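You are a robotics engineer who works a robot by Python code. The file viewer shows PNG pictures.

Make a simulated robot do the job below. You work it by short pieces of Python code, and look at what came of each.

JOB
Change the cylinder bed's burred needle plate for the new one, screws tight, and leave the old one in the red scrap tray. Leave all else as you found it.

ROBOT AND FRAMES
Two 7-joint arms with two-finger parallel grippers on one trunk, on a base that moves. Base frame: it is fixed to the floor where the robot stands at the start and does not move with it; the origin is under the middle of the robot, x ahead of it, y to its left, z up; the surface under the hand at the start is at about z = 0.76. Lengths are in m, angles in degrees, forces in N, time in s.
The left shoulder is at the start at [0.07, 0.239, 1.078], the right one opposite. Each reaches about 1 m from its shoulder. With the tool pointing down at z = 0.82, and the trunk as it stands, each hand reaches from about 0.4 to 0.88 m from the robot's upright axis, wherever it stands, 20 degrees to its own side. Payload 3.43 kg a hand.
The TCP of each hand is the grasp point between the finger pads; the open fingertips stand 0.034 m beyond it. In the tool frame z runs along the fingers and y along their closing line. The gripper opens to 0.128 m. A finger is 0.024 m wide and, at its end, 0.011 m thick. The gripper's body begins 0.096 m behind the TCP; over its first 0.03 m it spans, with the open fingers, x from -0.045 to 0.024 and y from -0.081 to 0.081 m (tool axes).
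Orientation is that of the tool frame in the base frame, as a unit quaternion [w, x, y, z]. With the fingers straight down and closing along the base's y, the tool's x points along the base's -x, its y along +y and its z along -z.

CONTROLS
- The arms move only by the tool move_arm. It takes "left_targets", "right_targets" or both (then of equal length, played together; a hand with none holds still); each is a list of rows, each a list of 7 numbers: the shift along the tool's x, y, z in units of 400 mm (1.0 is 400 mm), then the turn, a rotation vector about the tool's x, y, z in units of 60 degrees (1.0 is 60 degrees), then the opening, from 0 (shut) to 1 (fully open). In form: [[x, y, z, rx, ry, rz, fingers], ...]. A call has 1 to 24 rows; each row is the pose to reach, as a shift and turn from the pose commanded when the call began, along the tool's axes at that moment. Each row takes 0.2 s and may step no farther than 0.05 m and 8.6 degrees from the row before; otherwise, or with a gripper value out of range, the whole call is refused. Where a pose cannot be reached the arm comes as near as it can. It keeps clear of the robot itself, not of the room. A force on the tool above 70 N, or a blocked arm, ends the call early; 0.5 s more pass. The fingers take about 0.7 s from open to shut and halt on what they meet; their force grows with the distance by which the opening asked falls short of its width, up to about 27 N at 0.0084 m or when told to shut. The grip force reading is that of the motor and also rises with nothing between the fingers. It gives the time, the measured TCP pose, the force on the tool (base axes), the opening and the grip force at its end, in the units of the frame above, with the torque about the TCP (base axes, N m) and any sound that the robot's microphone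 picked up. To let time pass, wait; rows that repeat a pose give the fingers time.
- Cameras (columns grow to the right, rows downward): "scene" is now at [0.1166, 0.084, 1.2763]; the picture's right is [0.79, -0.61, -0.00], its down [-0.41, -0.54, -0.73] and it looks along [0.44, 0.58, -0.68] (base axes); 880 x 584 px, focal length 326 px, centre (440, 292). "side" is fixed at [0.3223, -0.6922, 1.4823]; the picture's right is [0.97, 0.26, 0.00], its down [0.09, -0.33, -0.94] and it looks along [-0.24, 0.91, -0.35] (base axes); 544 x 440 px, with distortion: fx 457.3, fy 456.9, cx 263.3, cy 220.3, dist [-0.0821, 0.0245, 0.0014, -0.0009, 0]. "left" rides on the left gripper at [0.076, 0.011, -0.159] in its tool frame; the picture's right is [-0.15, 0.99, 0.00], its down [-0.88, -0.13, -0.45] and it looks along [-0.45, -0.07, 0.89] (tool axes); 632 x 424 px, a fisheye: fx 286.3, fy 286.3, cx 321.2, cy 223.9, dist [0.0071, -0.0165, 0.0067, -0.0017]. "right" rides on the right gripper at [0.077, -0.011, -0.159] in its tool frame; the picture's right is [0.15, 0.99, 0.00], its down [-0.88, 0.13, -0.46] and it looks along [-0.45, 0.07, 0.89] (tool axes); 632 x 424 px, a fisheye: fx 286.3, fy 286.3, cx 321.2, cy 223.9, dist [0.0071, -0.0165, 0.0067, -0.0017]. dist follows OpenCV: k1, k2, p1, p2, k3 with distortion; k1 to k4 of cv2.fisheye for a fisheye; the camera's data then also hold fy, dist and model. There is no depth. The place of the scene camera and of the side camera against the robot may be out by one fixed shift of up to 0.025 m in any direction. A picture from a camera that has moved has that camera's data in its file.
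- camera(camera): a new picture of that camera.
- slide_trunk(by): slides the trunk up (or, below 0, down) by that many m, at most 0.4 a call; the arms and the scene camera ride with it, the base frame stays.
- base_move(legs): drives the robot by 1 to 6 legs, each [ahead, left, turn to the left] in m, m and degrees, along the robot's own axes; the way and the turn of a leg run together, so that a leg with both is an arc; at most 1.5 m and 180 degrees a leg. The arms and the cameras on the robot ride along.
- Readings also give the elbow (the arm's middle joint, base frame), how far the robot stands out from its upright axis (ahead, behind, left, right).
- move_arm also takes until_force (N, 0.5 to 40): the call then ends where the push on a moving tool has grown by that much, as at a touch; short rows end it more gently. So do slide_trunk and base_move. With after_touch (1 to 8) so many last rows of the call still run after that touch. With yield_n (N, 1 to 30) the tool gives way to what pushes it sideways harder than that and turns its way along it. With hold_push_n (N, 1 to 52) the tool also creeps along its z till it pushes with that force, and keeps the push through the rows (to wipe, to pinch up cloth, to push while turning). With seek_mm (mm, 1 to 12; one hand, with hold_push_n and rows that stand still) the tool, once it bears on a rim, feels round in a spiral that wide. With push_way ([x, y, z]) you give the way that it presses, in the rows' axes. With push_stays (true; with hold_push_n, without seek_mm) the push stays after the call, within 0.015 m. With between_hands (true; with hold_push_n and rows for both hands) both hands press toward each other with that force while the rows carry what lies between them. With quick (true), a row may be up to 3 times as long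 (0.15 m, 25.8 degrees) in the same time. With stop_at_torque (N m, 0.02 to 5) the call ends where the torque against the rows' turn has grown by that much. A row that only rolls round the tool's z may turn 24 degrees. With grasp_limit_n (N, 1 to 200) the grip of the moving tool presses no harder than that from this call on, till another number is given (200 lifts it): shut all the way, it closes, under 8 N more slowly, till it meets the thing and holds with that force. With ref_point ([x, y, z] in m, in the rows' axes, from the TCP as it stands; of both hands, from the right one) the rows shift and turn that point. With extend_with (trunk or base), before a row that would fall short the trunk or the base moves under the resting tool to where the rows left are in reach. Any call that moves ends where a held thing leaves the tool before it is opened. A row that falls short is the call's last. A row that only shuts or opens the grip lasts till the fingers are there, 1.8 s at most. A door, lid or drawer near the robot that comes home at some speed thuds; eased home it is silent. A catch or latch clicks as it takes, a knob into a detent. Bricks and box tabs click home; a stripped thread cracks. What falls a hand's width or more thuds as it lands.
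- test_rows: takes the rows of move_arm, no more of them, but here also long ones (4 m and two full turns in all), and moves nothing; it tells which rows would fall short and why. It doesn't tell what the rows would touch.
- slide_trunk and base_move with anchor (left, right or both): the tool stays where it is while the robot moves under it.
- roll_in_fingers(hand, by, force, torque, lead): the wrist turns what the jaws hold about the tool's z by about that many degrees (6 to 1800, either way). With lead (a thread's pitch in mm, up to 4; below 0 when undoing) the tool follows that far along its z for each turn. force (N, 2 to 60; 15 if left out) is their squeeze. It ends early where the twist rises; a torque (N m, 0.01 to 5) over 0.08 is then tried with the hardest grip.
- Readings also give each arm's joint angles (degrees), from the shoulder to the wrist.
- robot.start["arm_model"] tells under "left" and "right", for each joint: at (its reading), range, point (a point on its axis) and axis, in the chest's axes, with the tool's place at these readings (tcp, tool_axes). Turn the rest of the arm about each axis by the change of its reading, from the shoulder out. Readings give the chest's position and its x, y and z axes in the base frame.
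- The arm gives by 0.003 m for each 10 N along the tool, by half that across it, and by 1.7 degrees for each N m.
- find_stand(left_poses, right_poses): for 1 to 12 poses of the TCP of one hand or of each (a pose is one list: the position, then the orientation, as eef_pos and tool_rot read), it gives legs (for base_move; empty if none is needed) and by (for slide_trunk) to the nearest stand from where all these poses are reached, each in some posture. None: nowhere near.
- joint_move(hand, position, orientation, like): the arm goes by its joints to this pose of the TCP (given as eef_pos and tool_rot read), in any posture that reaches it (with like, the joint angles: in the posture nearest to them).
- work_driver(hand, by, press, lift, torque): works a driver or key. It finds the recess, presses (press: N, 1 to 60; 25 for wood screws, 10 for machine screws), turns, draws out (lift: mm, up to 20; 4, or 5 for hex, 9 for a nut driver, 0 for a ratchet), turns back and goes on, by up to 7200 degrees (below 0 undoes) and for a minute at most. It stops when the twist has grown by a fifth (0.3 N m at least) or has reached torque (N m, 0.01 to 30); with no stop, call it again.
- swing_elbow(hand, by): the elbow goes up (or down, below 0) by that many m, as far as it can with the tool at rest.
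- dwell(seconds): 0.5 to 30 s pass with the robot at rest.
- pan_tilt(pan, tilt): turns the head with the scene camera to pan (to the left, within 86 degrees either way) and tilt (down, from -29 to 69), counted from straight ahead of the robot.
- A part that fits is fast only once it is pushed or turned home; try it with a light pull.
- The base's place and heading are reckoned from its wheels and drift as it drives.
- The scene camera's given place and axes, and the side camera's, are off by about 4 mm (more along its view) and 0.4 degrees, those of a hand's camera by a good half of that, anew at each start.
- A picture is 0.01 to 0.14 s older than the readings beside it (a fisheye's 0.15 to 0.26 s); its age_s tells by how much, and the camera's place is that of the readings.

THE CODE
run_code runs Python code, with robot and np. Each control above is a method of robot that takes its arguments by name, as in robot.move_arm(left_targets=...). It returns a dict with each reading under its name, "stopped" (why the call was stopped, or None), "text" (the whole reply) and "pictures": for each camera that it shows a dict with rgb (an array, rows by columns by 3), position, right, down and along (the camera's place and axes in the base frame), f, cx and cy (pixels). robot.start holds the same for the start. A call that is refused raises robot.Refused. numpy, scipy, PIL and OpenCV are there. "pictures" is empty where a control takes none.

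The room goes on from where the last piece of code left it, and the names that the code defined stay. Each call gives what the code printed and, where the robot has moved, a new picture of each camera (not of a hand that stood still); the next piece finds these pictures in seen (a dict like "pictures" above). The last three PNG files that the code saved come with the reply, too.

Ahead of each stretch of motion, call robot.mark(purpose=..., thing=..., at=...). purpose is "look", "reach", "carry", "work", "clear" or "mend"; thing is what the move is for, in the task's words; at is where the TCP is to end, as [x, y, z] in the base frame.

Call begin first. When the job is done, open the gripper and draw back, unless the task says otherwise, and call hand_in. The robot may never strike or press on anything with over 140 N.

Request:
begin()

```text
The code runs in /workdir/runs/start0.
time: 0.0
left_eef_pos: [0.4243, 0.4567, 1.0898]
left_tool_rot: [0.0, -0.001, 1.0, -0.001]
left_force: [-0.9, -0.2, 0.4]
left_wrist_torque: [-0.01, 0.02, 0.0]
left_width: 0.1282
left_grip_force: 0.1
left_joint angles: [130.1, 74.0, -95.4, 113.5, 114.7, -115.3, 44.5]
left_elbow: [0.1842, 0.6414, 1.1685]
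right_eef_pos: [0.4407, 0.0346, 1.0864]
right_tool_rot: [0.0, 0.0, 1.0, -0.001]
right_force: [0.7, -0.6, 0.7]
right_wrist_torque: [0.03, 0.0, -0.02]
right_width: 0.1277
right_grip_force: 0.1
right_joint angles: [100.4, 7.2, -61.3, 105.9, -70.3, 115.1, -74.3]
right_elbow: [0.4882, -0.2635, 1.1682]
trunk travel left (down, up): [-0.558, 0.382]
robot x, y, heading: [0.0041, -0.0004, -0.1]
stands out: [0.565, 0.299, 0.719, 0.337]
chest position: [0.0041, 0.0017, 1.0778]
chest axes: [[1.0, 0.0, -0.0034], [0.0, 1.0, -0.002], [0.0034, 0.002, 1.0]]
head pan, tilt: [52.6, 42.6]
at 0 s; pictures: scene, right, left, side
```

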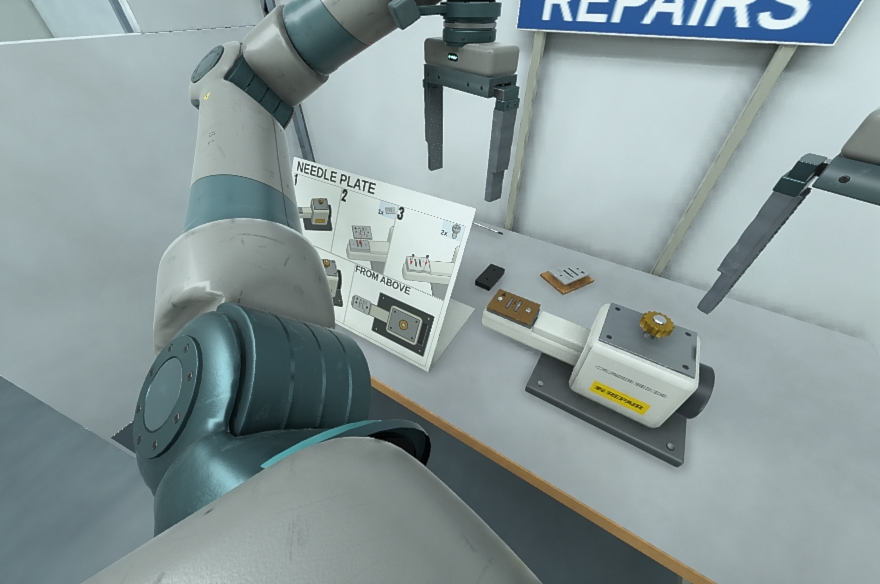

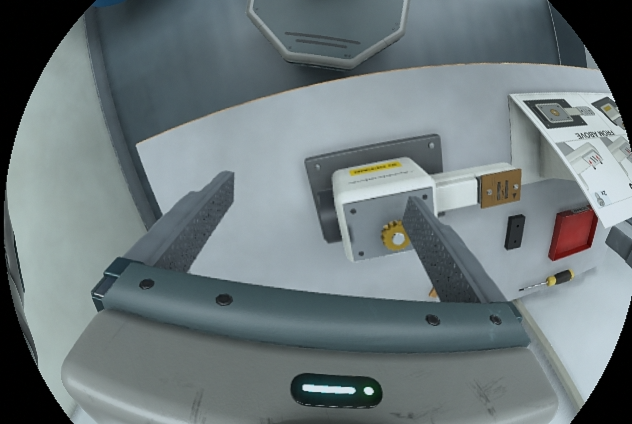

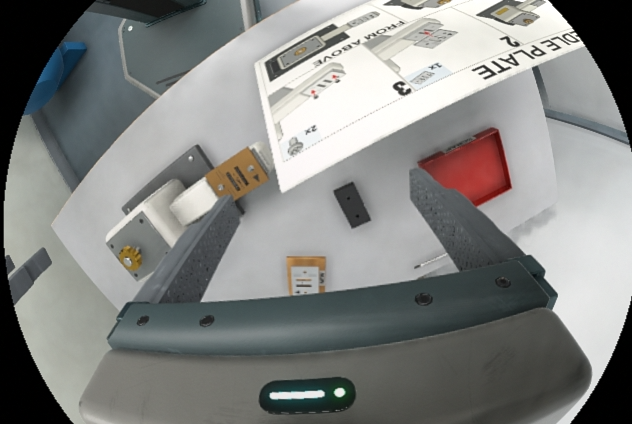

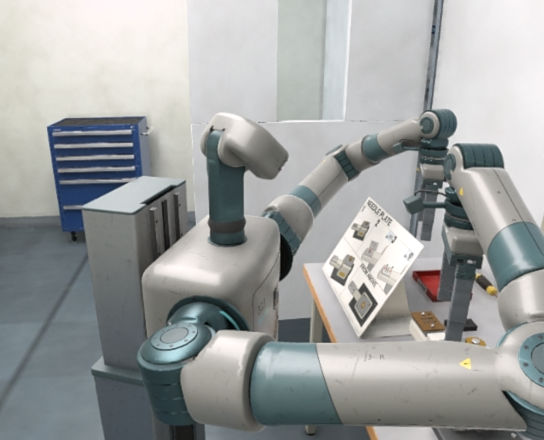

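```python
from PIL import Image
import cv2
S=robot.start
print(S.keys())
P=S['pictures']
for k,v in P.items():
    print(k,{a:(b if a!='rgb' else b.shape) for a,b in v.items()})
def crop(p,box,s,name):
    im=Image.fromarray(p['rgb']).crop(box)
    im=im.resize((int(im.width*s),int(im.height*s)),Image.LANCZOS); im.save(name)
crop(P['scene'],(280,140,500,390),4.5,'a.png')
crop(P['scene'],(460,210,730,470),4.2,'b.png')
im=Image.fromarray(P['left']['rgb']).crop((230,0,600,220)).rotate(180).resize((1480,880),Image.LANCZOS); im.save('c.png')
print(S['arm_model'])
```

```text
dict_keys(['stopped', 'text', 'time', 'left_eef_pos', 'left_tool_rot', 'left_force', 'left_wrist_torque', 'left_width', 'left_grip_force', 'left_joint angles', 'left_elbow', 'right_eef_pos', 'right_tool_rot', 'right_force', 'right_wrist_torque', 'right_width', 'right_grip_force', 'right_joint angles', 'right_elbow', 'trunk travel left (down, up)', 'robot x, y, heading', 'stands out', 'chest position', 'chest axes', 'head pan, tilt', 'pictures', 'arm_model'])
scene {'position': array([0.1166, 0.084 , 1.2763]), 'right': array([ 0.7946, -0.6072, -0.0015]), 'down': array([-0.4136, -0.5394, -0.7334]), 'along': array([ 0.4445,  0.5834, -0.6797]), 'f': 325.8, 'cx': 440.0, 'cy': 292.0, 'age_s': 0.04, 'rgb': (584, 880, 3)}
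right {'position': array([0.365 , 0.0242, 1.245 ]), 'right': array([-1.457e-01,  9.893e-01, -9.000e-04]), 'down': array([0.881 , 0.1302, 0.4548]), 'along': array([ 0.4501,  0.0654, -0.8905]), 'f': 286.3, 'cx': 321.2, 'cy': 223.9, 'fy': 286.3, 'dist': array([ 0.0071, -0.0165,  0.0067, -0.0017]), 'model': 'fisheye', 'age_s': 0.184, 'rgb': (424, 632, 3)}
left {'position': array([0.347 , 0.4678, 1.2503]), 'right': array([ 0.1465,  0.9892, -0.0011]), 'down': array([ 0.8808, -0.13  ,  0.4553]), 'along': array([ 0.4502, -0.0676, -0.8903]), 'f': 286.3, 'cx': 321.2, 'cy': 223.9, 'fy': 286.3, 'dist': array([ 0.0071, -0.0165,  0.0067, -0.0017]), 'model': 'fisheye', 'age_s': 0.182, 'rgb': (424, 632, 3)}
side {'position': array([ 0.3223, -0.6922,  1.4823]), 'right': array([0.9664, 0.2569, 0.    ]), 'down': array([ 0.0888, -0.3341, -0.9384]), 'along': array([-0.241 ,  0.9069, -0.3457]), 'f': 457.3, 'cx': 263.3, 'cy': 220.3, 'fy': 456.9, 'dist': array([-0.0821,  0.0245,  0.0014, -0.0009,  0.    ]), 'model': 'radial', 'age_s': 0.085, 'rgb': (440, 544, 3)}
{'left': {'at': [130.09, 74.01, -95.4, 113.47, 114.68, -115.32, 44.55], 'range': [[-66.0, 170.0], [-23.0, 147.0], [-147.0, 147.0], [2.0, 144.0], [-164.0, 164.0], [-115.0, 115.0], [-172.0, 172.0]], 'point': [[0.0663, 0.1612, 0.0009], [0.0663, 0.2373, 0.0011], [0.0933, 0.3608, 0.0242], [0.1821, 0.64, 0.096], [0.2678, 0.5968, 0.1548], [0.4147, 0.4514, 0.2531], [0.4151, 0.4515, 0.1981]], 'axis': [[0.0, -1.0, -0.002], [-0.6467, -0.0015, 0.7628], [-0.2101, -0.961, -0.18], [0.5747, 0.0275, -0.8179], [-0.6417, 0.6353, -0.4296], [-0.7014, -0.7128, -0.0064], [-0.006, -0.003, 1.0]], 'slides': [False, False, False, False, False, False, False], 'tcp': [0.4162, 0.4521, 0.0171], 'tool_axes': [[-1.0, -0.0002, -0.006], [-0.0002, 1.0, 0.003], [0.006, 0.003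, -1.0]]}, 'right': {'at': [100.45, 7.21, -61.28, 105.86, -70.3, 115.11, -74.28], 'range': [[-66.0, 170.0], [-23.0, 147.0], [-147.0, 147.0], [2.0, 144.0], [-164.0, 164.0], [-115.0, 115.0], [-172.0, 172.0]], 'point': [[0.0663, -0.1654, 0.0003], [0.0663, -0.2416, 0.0001], [0.1916, -0.2577, 0.0236], [0.4847, -0.2671, 0.0946], [0.4888, -0.1695, 0.1506], [0.432, 0.0297, 0.248], [0.4324, 0.0299, 0.193]], 'axis': [[0.0, -1.0, -0.002], [0.1847, 0.0019, -0.9828], [0.975, -0.1258, 0.183], [-0.2212, -0.4784, 0.8498], [-0.2478, 0.8704, 0.4254], [-0.9626, -0.2709, -0.0064], [0.0058, 0.0029, -1.0]], 'slides': [False, False, False, False, False, False, False], 'tcp': [0.4334, 0.0304, 0.012], 'tool_axes': [[-1.0, 0.0001, -0.0058], [0.0001, 1.0, 0.0029], [0.0058, 0.0029, -1.0]]}}
at 0 s; pictures: a.png, b.png, c.png
```

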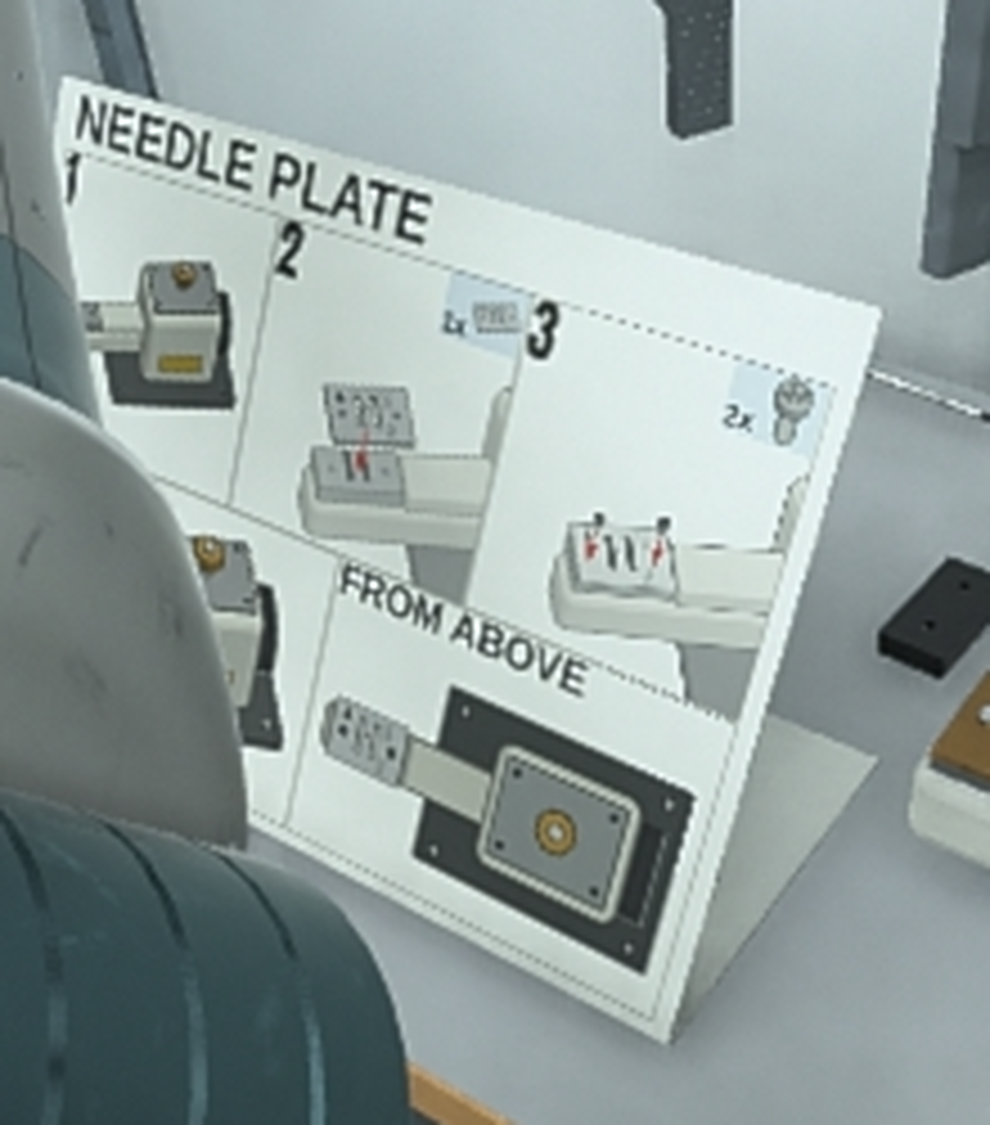

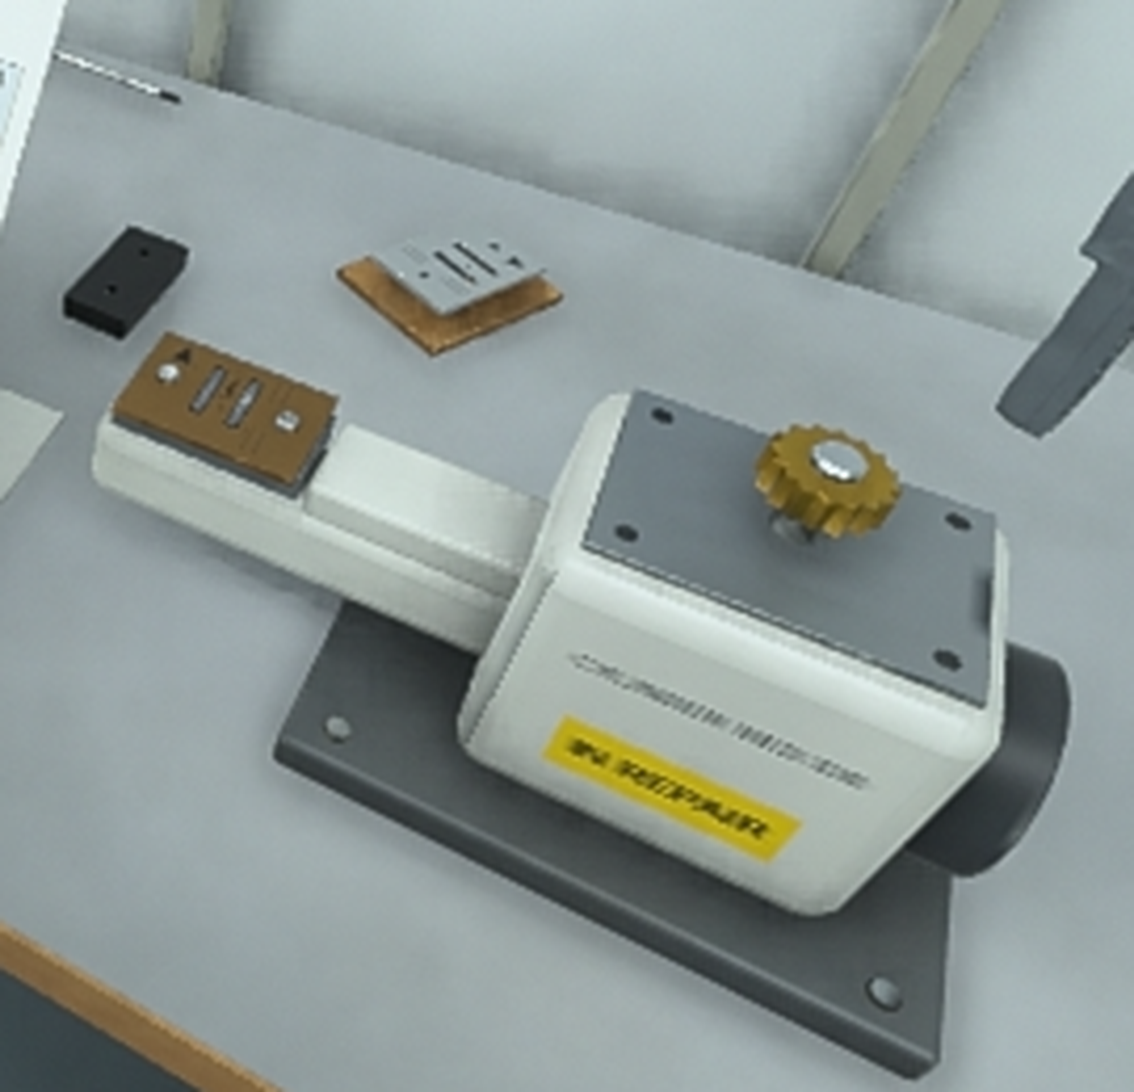

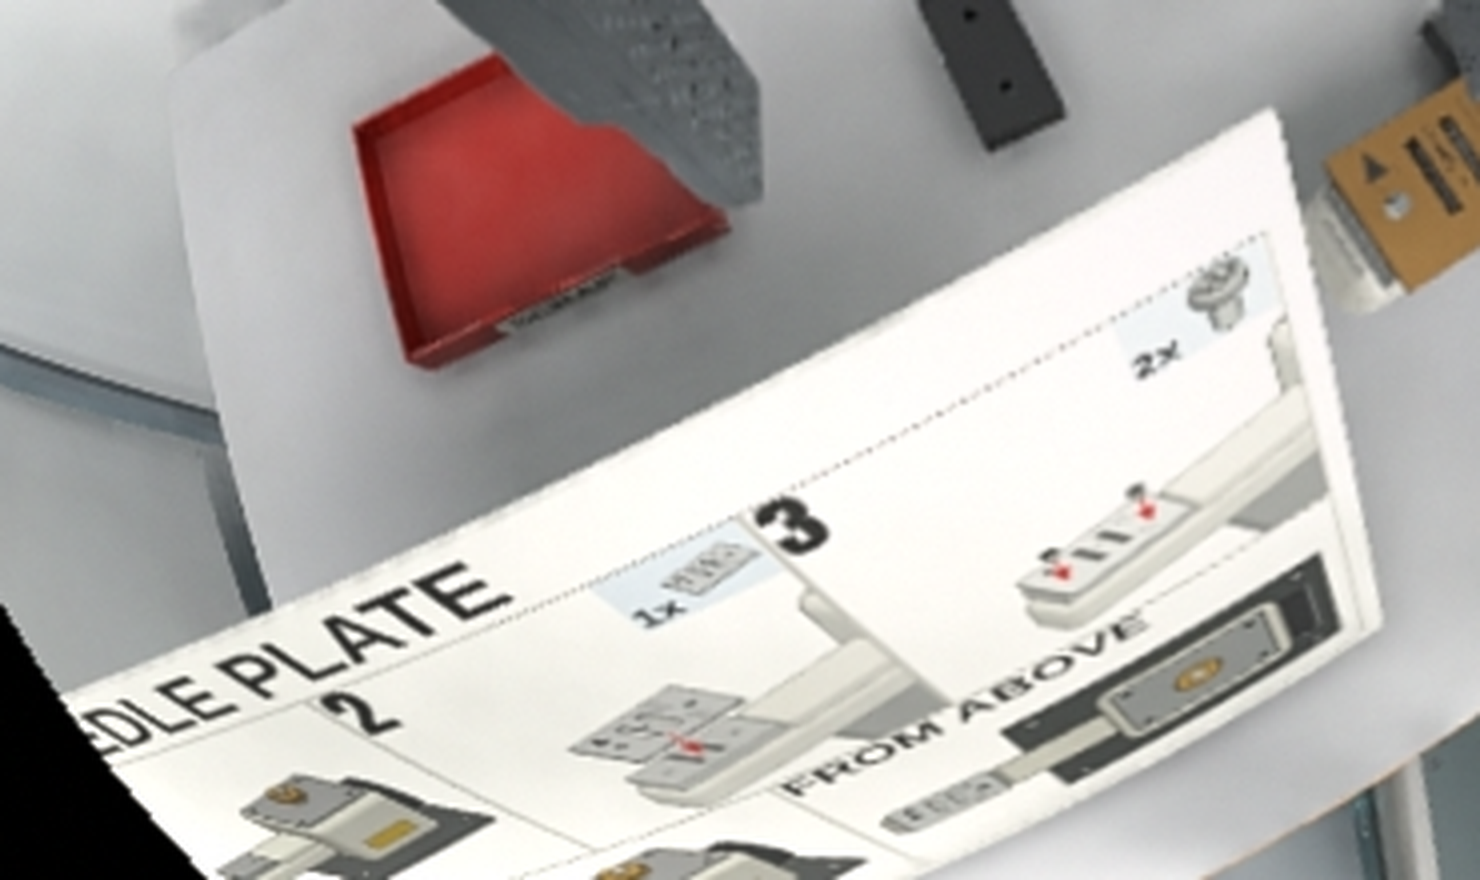

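```python
crop(P['right'],(440,130,632,320),5.5,'a.png')
crop(P['left'],(180,130,400,310),5.5,'b.png')
crop(P['side'],(300,180,520,360),5.5,'c.png')
```

```text
at 0 s; pictures: a.png, b.png, c.png
```

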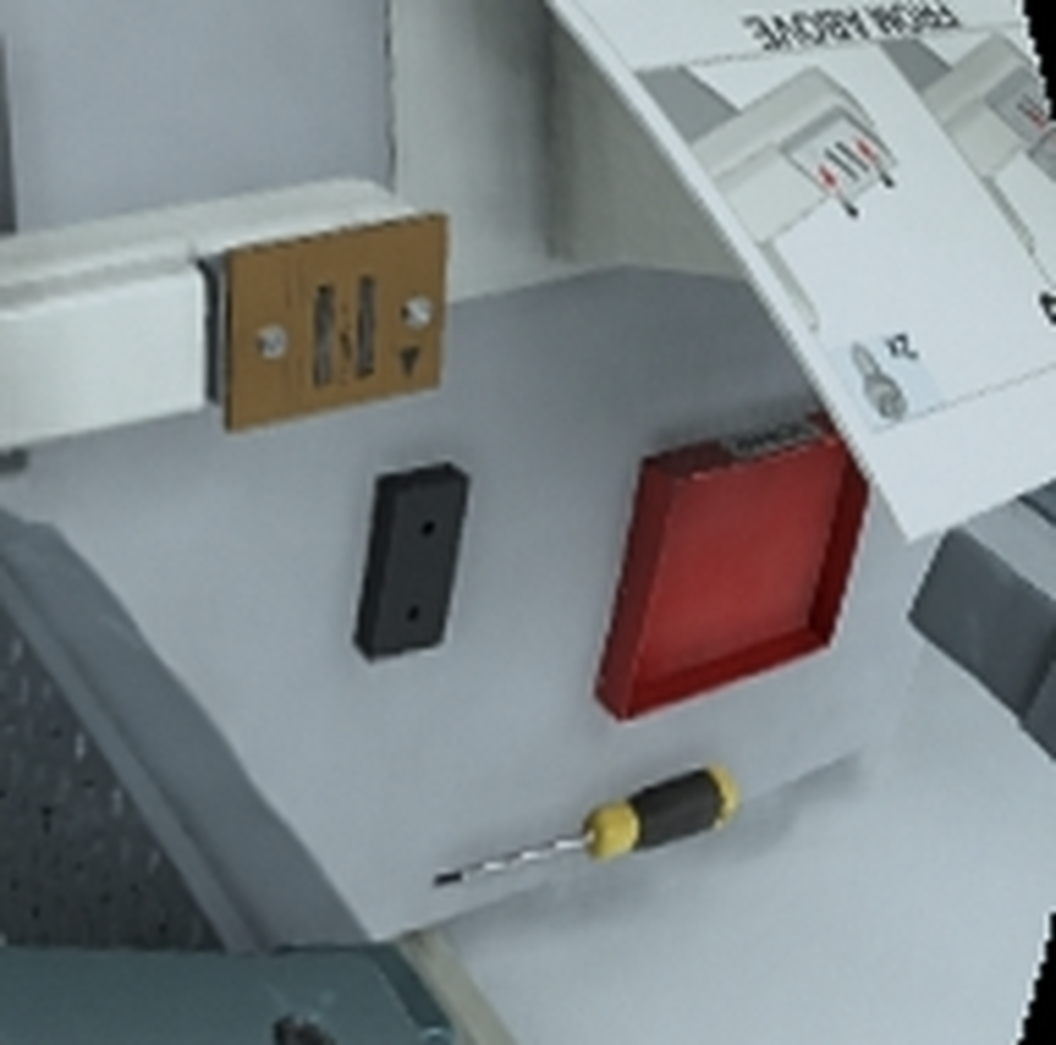

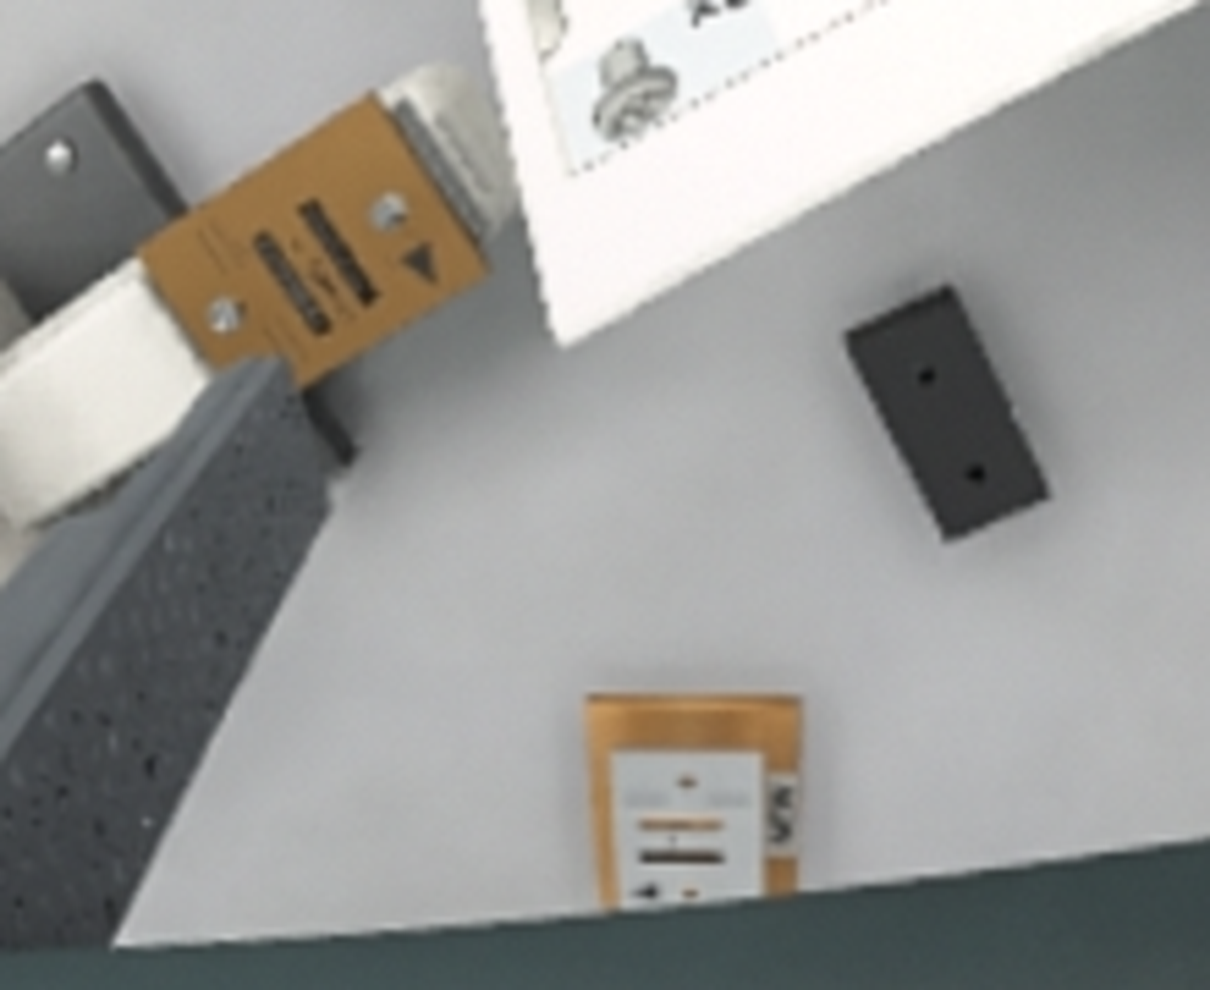

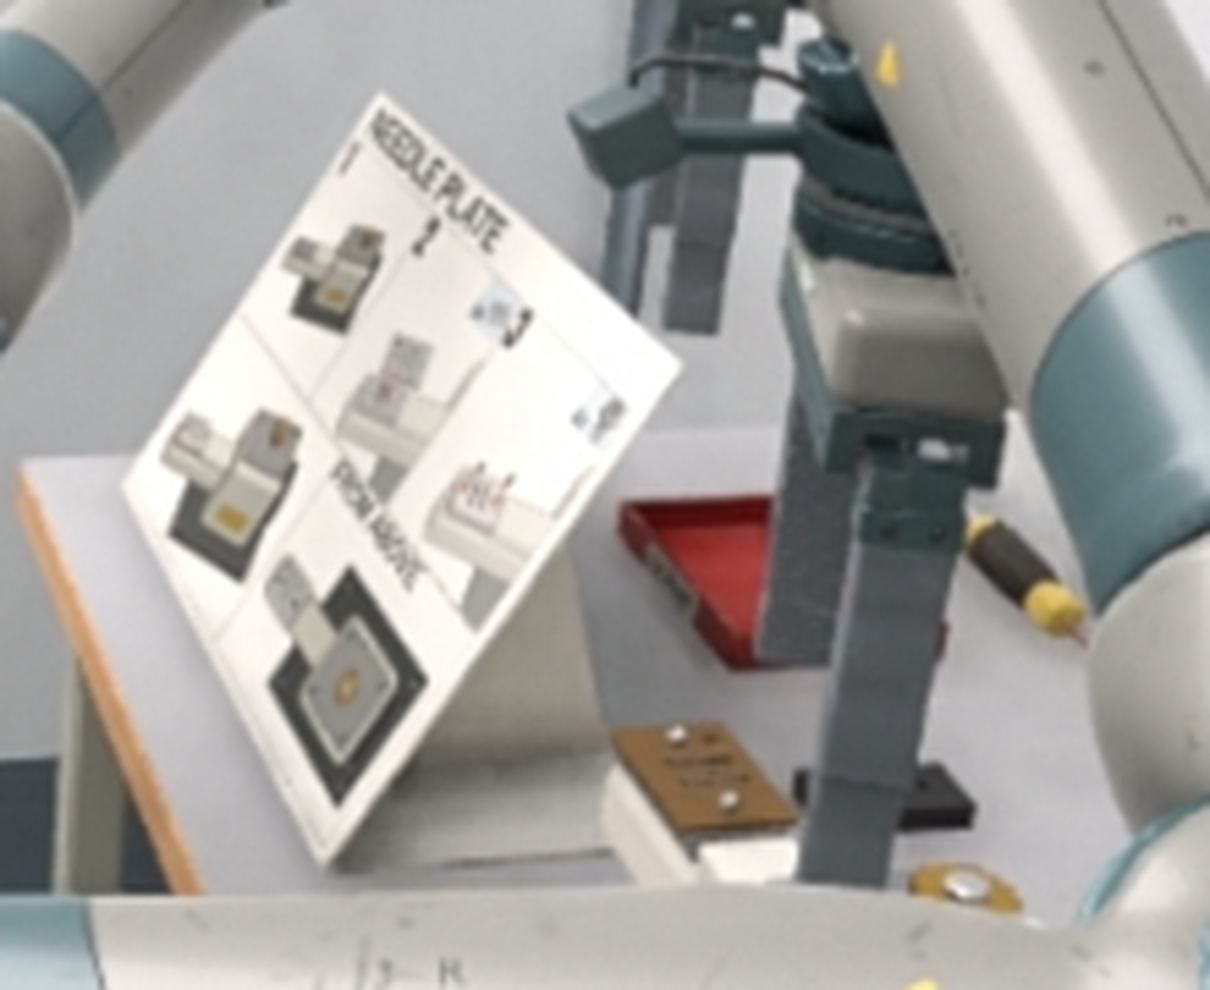

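```python
from scipy.spatial.transform import Rotation as Rot
from scipy.optimize import least_squares
np.set_printoptions(precision=4,suppress=True,linewidth=150)
def Kof(p): return np.array([[p['f'],0,p['cx']],[0,p.get('fy',p['f']),p['cy']],[0,0,1.]])
def Rof(p):
    R=np.array([p['right'],p['down'],p['along']],float).T
    u,s,vt=np.linalg.svd(R); return u@vt
def camray(p,uv):
    uv=np.array(uv,float).reshape(-1,1,2); m=p.get('model')
    if m=='fisheye': n=cv2.fisheye.undistortPoints(uv,Kof(p),np.array(p['dist'],float))
    elif m=='radial': n=cv2.undistortPoints(uv,Kof(p),np.array(p['dist'],float))
    else: n=(uv-[p['cx'],p['cy']])/p['f']
    n=n.reshape(-1,2); d=np.c_[n,np.ones(len(n))]
    return d/np.linalg.norm(d,axis=1,keepdims=True)
def ray(p,uv): return np.array(p['position'],float),(Rof(p)@camray(p,uv).T).T.squeeze()
def projc(p,Xc):
    Xc=np.atleast_2d(Xc); m=p.get('model')
    if m=='fisheye':
        r=np.hypot(Xc[:,0],Xc[:,1]); th=np.arctan2(r,Xc[:,2]); k=p['dist']
        td=th*(1+k[0]*th**2+k[1]*th**4+k[2]*th**6+k[3]*th**8); s=td/np.maximum(r,1e-12)
        return np.c_[p['f']*Xc[:,0]*s+p['cx'],p['fy']*Xc[:,1]*s+p['cy']]
    if m=='radial':
        return cv2.projectPoints(Xc.reshape(-1,1,3),np.zeros(3),np.zeros(3),Kof(p),np.array(p['dist'],float))[0].reshape(-1,2)
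    return Xc[:,:2]/Xc[:,2:]*p['f']+[p['cx'],p['cy']]
def proj(p,X):
    return projc(p,(np.atleast_2d(X)-p['position'])@Rof(p)).squeeze()
def onz(p,uv,z):
    o,d=ray(p,uv); d=np.atleast_2d(d); return (o+d*((z-o[2])/d[:,2])[:,None]).squeeze()
def tri(obs):
    A=np.zeros((3,3));b=np.zeros(3)
    for p,uv in obs:
        o,d=ray(p,uv); M=np.eye(3)-np.outer(d,d); A+=M;b+=M@o
    X=np.linalg.solve(A,b)
    return X,[np.round(proj(p,X)-np.array(uv),1) for p,uv in obs]
def c2p(box,s,xy): return (box[0]+(xy[0]+.5)/s-.5, box[1]+(xy[1]+.5)/s-.5)
R_=lambda *xy:(P['right'],c2p((440,130),5.5,xy))
L_=lambda *xy:(P['left'],c2p((180,130),5.5,xy))
D_=lambda *xy:(P['side'],c2p((300,180),5.5,xy))
C_=lambda *xy:(P['scene'],c2p((460,210),4.2,xy))
pts={
'screwFar':[R_(417,312),L_(388,211),C_(168,371),D_(677,735)],
'screwNear':[R_(272,342),L_(224,315),C_(287,420),D_(728,799)],
'pl_a':[R_(447,212),L_(372,92),C_(111,411),D_(609,731)],
'pl_b':[R_(441,385),L_(490,270),C_(168,332),D_(720,722)],
'pl_c':[R_(229,251),L_(138,251),C_(292,484),D_(680,830)],
'h1':[R_(428,527),L_(926,376),C_(111,289)],
'h2':[R_(412,612),L_(976,473),C_(144,252)],
'cardtop':[R_(910,540),L_(563,349),(P['scene'],c2p((280,140),4.5,(880,311))),D_(682,365)],
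'tip':[R_(434,881),(P['left'],(414.5,267.5)),C_(181,100)],
}
for k,o in pts.items():
    print(k,'hands',*tri(o[:2]),'\n   all',*tri(o))
for k,o in {'handle_end':R_(738,792),'handle_front':R_(588,835),'tip':R_(434,881)}.items(): print(k,onz(*o,0.775))
for o in [R_(645,462),R_(622,716),R_(832,645)]: print('tray',onz(*o,0.78))
for uv in [(497,128),(512,188),(418,161)]: print('tray',onz(P['left'],uv,0.78))
for uv in [(556,202),(543,100),(52,228),(270,20)]: print('table',onz(P['left'],uv,0.76))
for uv in [(136,146),(560,65),(160,215),(596,267),(515,300)]: print('table',onz(P['right'],uv,0.76))
```

```text
screwFar hands [0.439  0.3536 0.8706] [array([ 0.1, -0.7]), array([0.2, 0.9])] 
   all [0.4458 0.3515 0.8754] [array([-0.5,  3.9]), array([-0.9,  6.7]), array([-3.1,  1.7]), array([-4.1, -0. ])]
screwNear hands [0.4582 0.3024 0.8719] [array([ 0.1, -0.8]), array([0.2, 0.8])] 
   all [0.4646 0.3011 0.8758] [array([-0.6,  3.7]), array([-0.4,  5.9]), array([-2.4,  1.6]), array([-4.3,  0.1])]
pl_a hands [0.4081 0.3555 0.8672] [array([ 0.1, -0.5]), array([0.1, 0.6])] 
   all [0.4153 0.3531 0.8717] [array([-0.7,  4.1]), array([-1.2,  6.6]), array([-3. ,  0.7]), array([-4.5,  0.1])]
pl_b hands [0.4596 0.3759 0.8685] [array([ 0.1, -0.7]), array([0.2, 0.8])] 
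   all [0.4667 0.3731 0.872 ] [array([-1.3,  3.6]), array([-1.1,  6.6]), array([-3.5,  1. ]), array([-4.1,  0.1])]
pl_c hands [0.437  0.2809 0.8674] [array([ 0.1, -0.5]), array([0.1, 0.5])] 
   all [0.4436 0.2794 0.8713] [array([-0.8,  4.1]), array([-0.6,  5.7]), array([-2.7,  1.5]), array([-4.4, -0.1])]
h1 hands [0.5428 0.4868 0.7751] [array([ 0. , -0.1]), array([0. , 0.1])] 
   all [0.5443 0.4821 0.7816] [array([-0.1,  1.6]), array([-2.2,  2.6]), array([-3.6,  1.2])]
h2 hands [0.5812 0.4998 0.7736] [array([ 0. , -0.2]), array([0. , 0.3])] 
   all [0.5823 0.495  0.7804] [array([-0.1,  1.5]), array([-2.1,  2.8]), array([-3.5,  1.3])]
cardtop hands [0.4264 0.4222 1.025 ] [array([-0.1,  0.5]), array([-0.1, -0.7])] 
   all [0.4335 0.4191 1.0268] [array([-2.2,  5.4]), array([-2.3,  8.3]), array([-3.8,  0.3]), array([-4.1,  0.7])]
tip hands [0.7287 0.6159 0.7624] [array([-0.,  0.]), array([-0., -0.])] 
   all [0.7292 0.6098 0.7678] [array([-0.6,  1.4]), array([-2.,  2.]), array([-3.4,  0.8])]
handle_end [0.6565 0.8207 0.775 ]
handle_front [0.6881 0.7008 0.775 ]
tip [0.7192 0.6005 0.775 ]
tray [0.4928 0.599  0.78  ]
tray [0.6156 0.6687 0.78  ]
tray [0.5603 0.8312 0.78  ]
tray [0.4361 0.7808 0.78  ]
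tray [0.5603 0.828  0.78  ]
tray [0.4877 0.617  0.78  ]
table [0.6188 0.9965 0.76  ]
table [0.38   0.9202 0.76  ]
table [ 0.4957 -0.3318  0.76  ]
table [0.2126 0.4026 0.76  ]
table [ 0.4934 -0.3249  0.76  ]
table [0.1723 0.4952 0.76  ]
table [ 0.6388 -0.2773  0.76  ]
table [0.6353 0.9707 0.76  ]
table [0.7669 0.6292 0.76  ]
at 0 s; pictures: none, as the robot has not moved
```

```python
TH=np.radians(21.0); U=np.array([np.cos(TH),np.sin(TH),0]); V=np.array([-np.sin(TH),np.cos(TH),0]); Z=np.array([0,0,1.])
def uvz(X): X=np.array(X); return np.array([X@U,X@V,X@Z]).T
def xyz(u,v,z): return u*U+v*V+z*Z
for k in ['left','right','scene']:
    Image.fromarray(P[k]['rgb']).resize((P[k]['rgb'].shape[1]*2,P[k]['rgb'].shape[0]*2),Image.LANCZOS).save(k+'.png')
```

```text
at 0 s; pictures: left.png, right.png, scene.png
```

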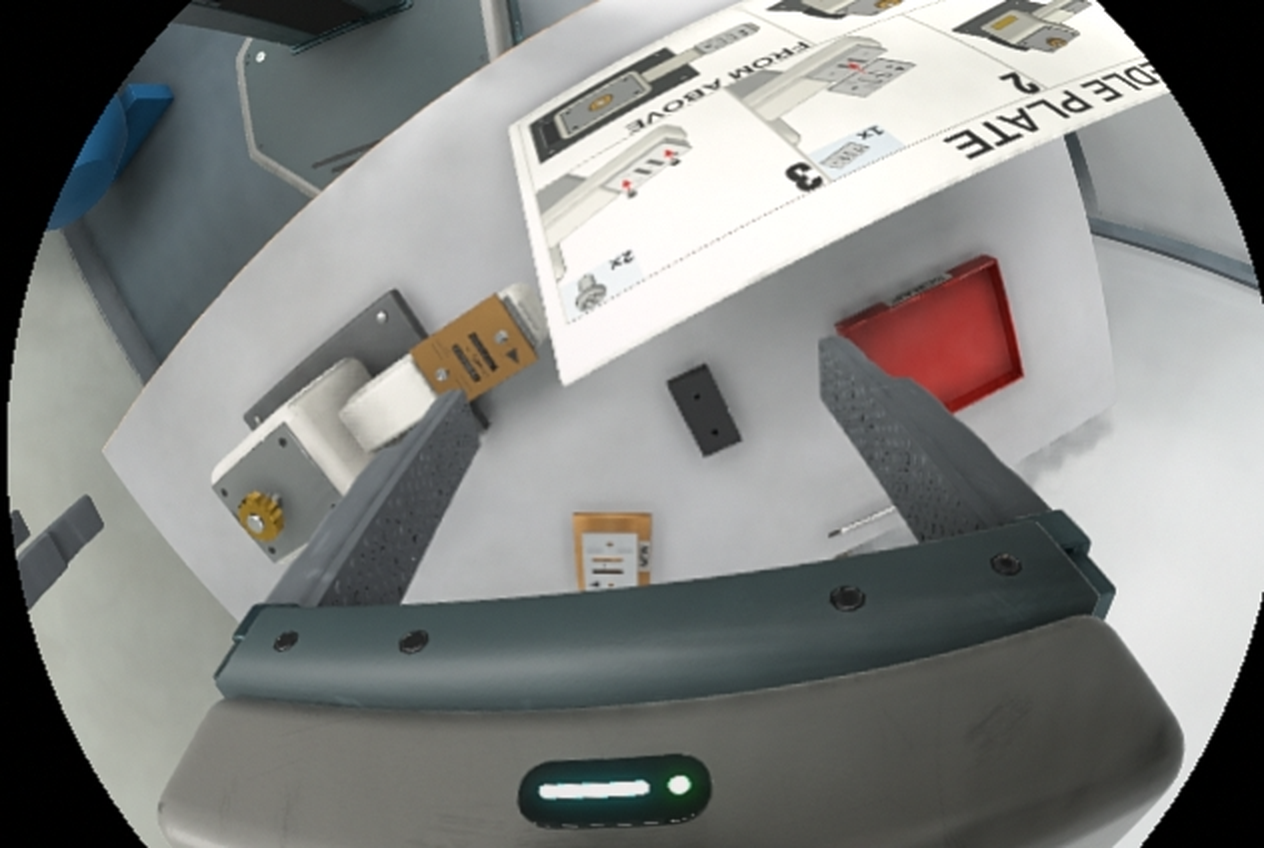

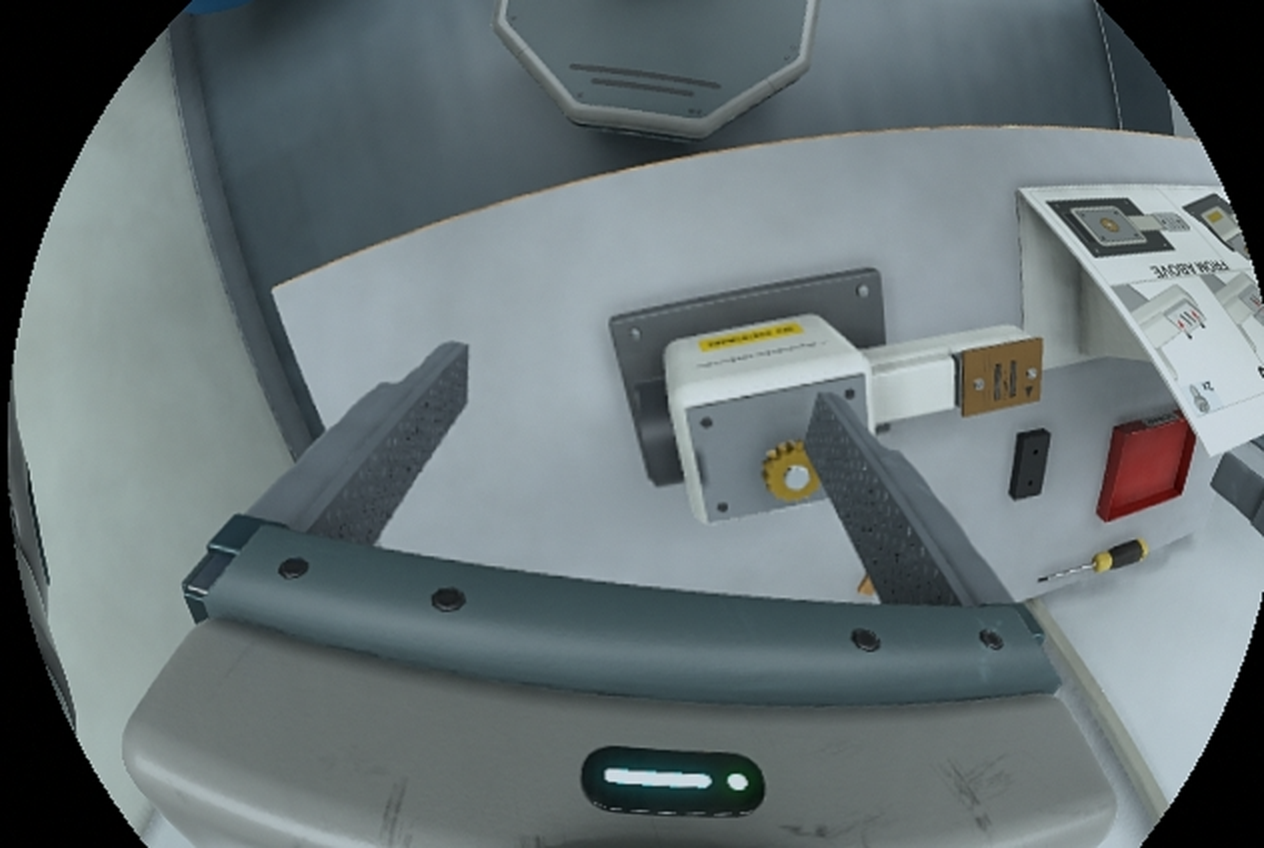

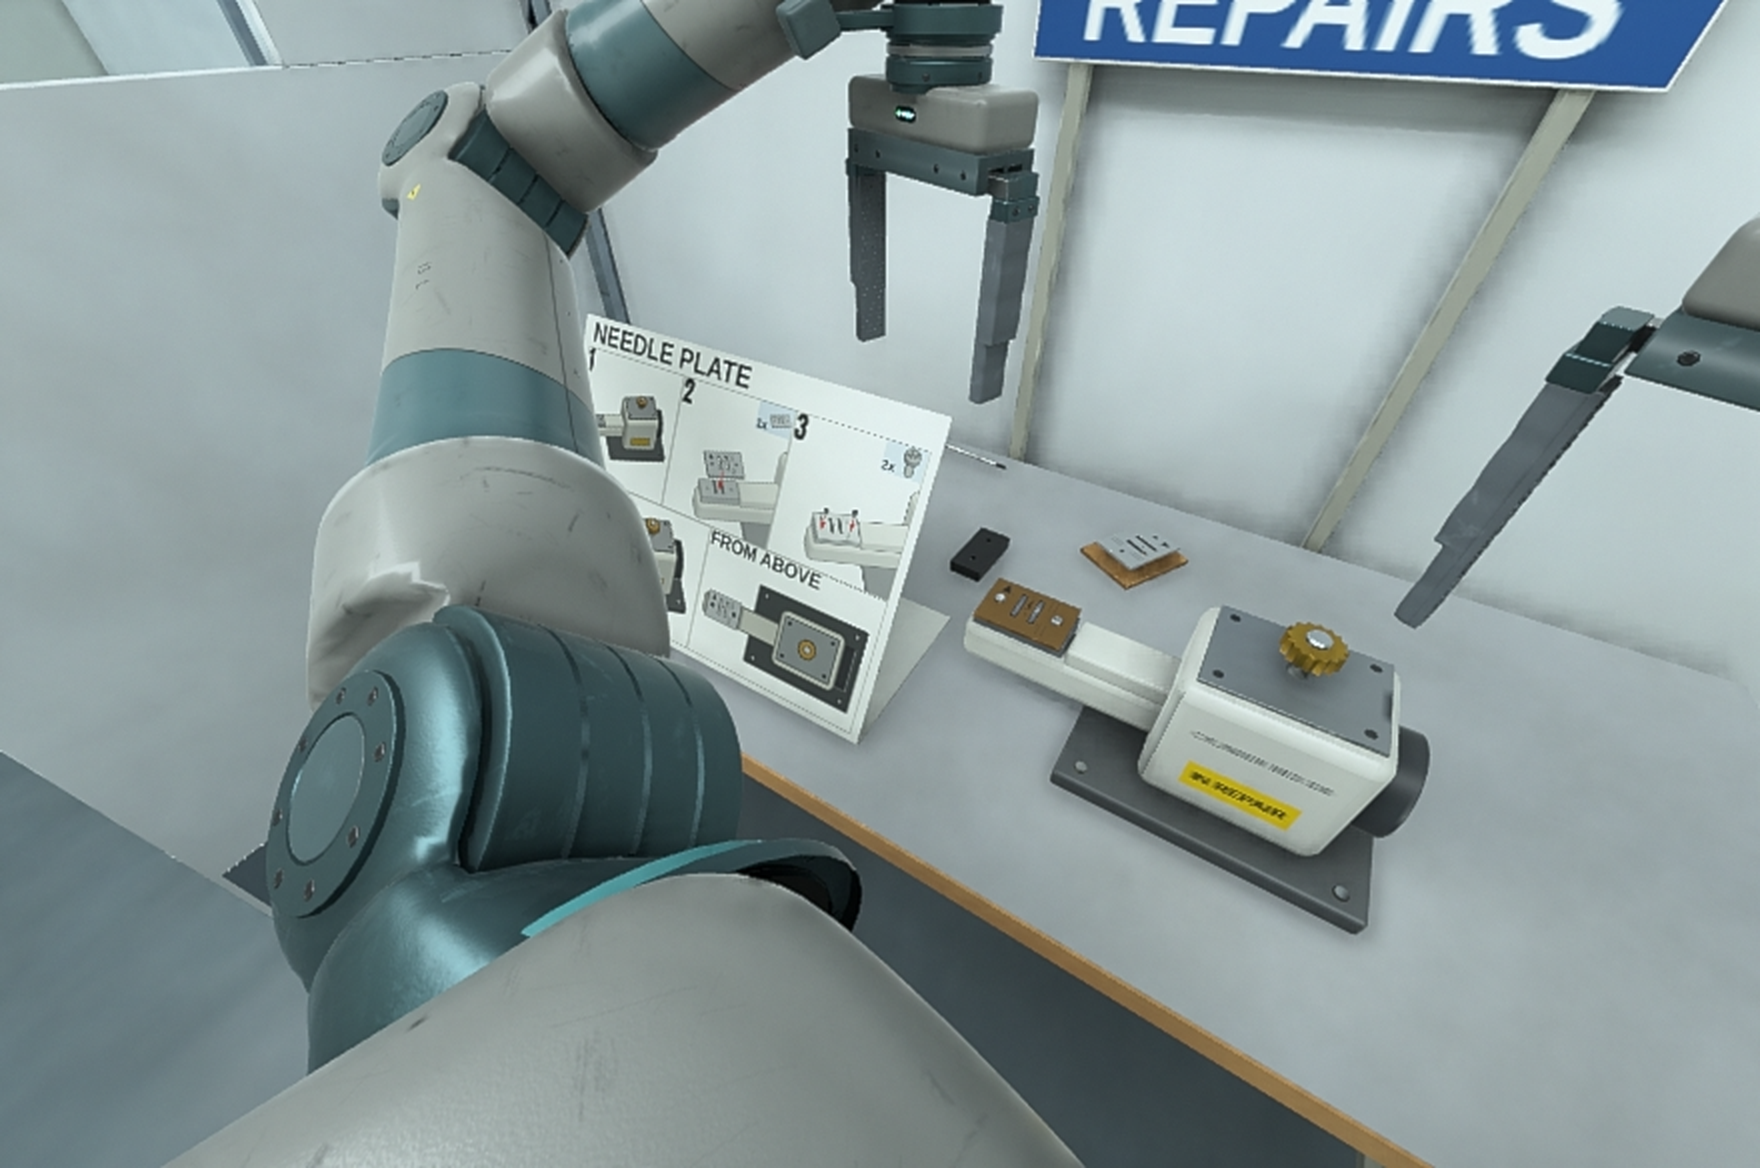

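```python
h=lambda x,y:((x+.5)/2-.5,(y+.5)/2-.5)
Xs=[];uvs=[]
for k,o in pts.items(): Xs.append(tri(o[:2])[0]); uvs.append(o[2][1])
lp=np.array(S['left_eef_pos']); rp=np.array(S['right_eef_pos'])
Xs+= [lp+[0,0.064,-0.034], lp+[0,-0.075,-0.034]]; uvs+=[h(875,339),h(989,401)]
Xs=np.array(Xs);uvs=np.array(uvs)
def adj(p,d):
    q=dict(p); R=Rot.from_rotvec(d[3:]).as_matrix()@Rof(p); q['position']=p['position']+d[:3]; q['right'],q['down'],q['along']=R.T; return q
r=least_squares(lambda d:np.r_[(proj(adj(P['scene'],d),Xs)-uvs).ravel(),d[3:]/0.007,d[:3]/0.02],np.zeros(6))
print(r.x,r.fun); SC0=r.x; sc=adj(P['scene'],r.x)
def onu(p,uv,u):
    o,d=ray(p,uv); return o+d*(u-o@U)/(d@U)
print('post feet',uvz(onz(sc,h(1016,458),.76)),uvz(onz(sc,h(1311,548),.76)))
print('sign',uvz(onu(sc,h(1035,60),.94)),uvz(onu(sc,h(1668,92),.94)))
print('card BR',uvz(onz(sc,h(857,743),.76)),'foot',uvz(onz(sc,h(949,616),.76)),'TL',uvz(onz(sc,h(588,315),1.025)),'TR',uvz(onz(sc,h(951,418),1.025)))
print('wall floor',[uvz(onz(P['left'],h(*q),0)) for q in [(1095,235),(1255,288)]])
print('wall floor R',[uvz(onz(P['right'],h(*q),0)) for q in [(200,100),(250,280)]])
print('front edge',[uvz(onz(P['right'],h(*q),.76)) for q in [(273,290),(700,152),(1100,128)]])
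print('knob',uvz(tri([(P['left'],h(256,523)),(P['right'],h(797,477)),(sc,h(1319,638))])[0]))
print('body corners',uvz(tri([(P['left'],h(282,426)),(P['right'],h(862,377)),(sc,h(1197,680))])[0]))
print('base corner',tri([(P['left'],h(248,157)),(P['right'],h(572,122))]))
print('new plate', tri([L_(611,755),(sc,C_(441,315)[1])]), tri([L_(763,752),(sc,C_(372,258)[1])]))
for k,o in pts.items(): print(k,uvz(tri(o[:2])[0]))
import inspect
print([m for m in dir(robot) if not m.startswith('_')])
```

```text
[-0.018  -0.0027  0.0035 -0.0008  0.0004  0.0044] [-0.0012  0.8089  0.6445  0.2858  0.0874 -0.6136 -0.7255 -0.2982  0.1415 -0.2047  0.1547 -0.134   0.05    0.2603  0.087  -0.3887 -0.4025 -0.124
 -0.3295  0.2638  0.0632  0.163  -0.1204  0.0635  0.634  -0.9024 -0.1346  0.1755]
post feet [0.9359 0.3115 0.76  ] [ 0.9355 -0.0839  0.76  ]
sign [0.94   0.3612 1.2184] [ 0.94   -0.1369  1.218 ]
card BR [0.4009 0.2411 0.76  ] foot [0.5926 0.2447 0.76  ] TL [0.5433 0.6609 1.025 ] TR [0.5482 0.2407 1.025 ]
wall floor [array([1.083 , 1.3593, 0.    ]), array([1.5598, 2.2139, 0.    ])]
wall floor R [array([-0.2486, -1.1317,  0.    ]), array([ 0.28 , -1.122,  0.   ])]
front edge [array([ 0.342 , -0.4785,  0.76  ]), array([ 0.3375, -0.0585,  0.76  ]), array([0.3374, 0.3668, 0.76  ])]
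knob [ 0.5361 -0.0542  0.9491]
body corners [0.4929 0.0033 0.9135]
base corner (array([ 0.2477, -0.048 ,  0.58  ]), [array([ 0.6, 23.3]), array([ 11. , -25.5])])
new plate (array([0.6712, 0.3574, 0.7787]), [array([ 0.3, -0.9]), array([ 0.7, -0.4])]) (array([0.6787, 0.4125, 0.779 ]), [array([ 0.1, -0.3]), array([ 0.3, -0.2])])
screwFar [0.5365 0.1728 0.8706]
screwNear [0.5362 0.1181 0.8719]
pl_a [0.5084 0.1857 0.8672]
pl_b [0.5638 0.1863 0.8685]
pl_c [0.5086 0.1057 0.8674]
h1 [0.6812 0.2599 0.7751]
h2 [0.7218 0.2583 0.7736]
cardtop [0.5494 0.2413 1.025 ]
tip [0.901  0.3139 0.7624]
['Refused', 'start']
at 0 s; pictures: none, as the robot has not moved
```

```python
print('partition floor',[uvz(onz(sc,h(*q),0)) for q in [(0,755),(215,878)]])
def bear(obs):
    A=np.zeros((2,2));b=np.zeros(2)
    for p,uv in obs:
        o,d=ray(p,uv); d=d[:2]/np.linalg.norm(d[:2]); M=np.eye(2)-np.outer(d,d);A+=M;b+=M@o[:2]; print(o,np.degrees(np.arctan2(d[1],d[0])))
    return np.r_[np.linalg.solve(A,b),0]
print(uvz(bear([(sc,h(612,250)),(P['left'],h(1180,260)),(P['side'],(440,50))])))
crop(P['side'],(380,0,544,330),4,'a.png')
crop(P['right'],(0,150,200,424),4,'b.png')
AM=S['arm_model']
def fk(hand,q):
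    m=AM[hand]; R=np.eye(3); t=np.zeros(3); ptsj=[]
    for i in range(7):
        p=np.array(m['point'][i]); a=np.array(m['axis'][i]); a=a/np.linalg.norm(a)
        ptsj.append(R@p+t)
        Ri=Rot.from_rotvec(a*np.radians(q[i]-m['at'][i])).as_matrix()
        t=R@(p-Ri@p)+t; R=R@Ri
    return R@np.array(m['tcp'])+t, R@np.array(m['tool_axes']).T, np.array(ptsj)
for hd in AM:
    p=np.array(AM[hd]['point']); print(np.linalg.norm(p[3]-p[1]),np.linalg.norm(p[5]-p[3]),np.linalg.norm(p[5]-AM[hd]['tcp']))
    q=list(AM[hd]['at']); 
    for e in [2,15,25,40,60,144]:
        q[3]=e; j=fk(hd,q)[2]; print(e,np.linalg.norm(j[5]-j[1]))
```

```text
partition floor [array([-0.2361,  2.1603,  0.    ]), array([-0.1045,  1.4276,  0.    ])]
[0.0986 0.0813 1.2798] 73.73428712173686
[0.347  0.4678 1.2503] 81.645141363613
[ 0.3223 -0.6922  1.4823] 84.56846310325605
[1.0457 1.2633 0.    ]
0.4296311673982697 0.33816139637752857 0.2360058050133513
2 0.7659977125400154
15 0.767041075071802
25 0.761225227949334
40 0.7418256363256597
60 0.6966313501766919
144 0.31096687564337316
0.42969647426991997 0.3382293452673792 0.23600519062088443
2 0.7661331302999542
15 0.7671725814726856
25 0.7613525500502147
40 0.7419448432870196
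60 0.6967365311142867
144 0.3109841806618327
at 0 s; pictures: a.png, b.png
```

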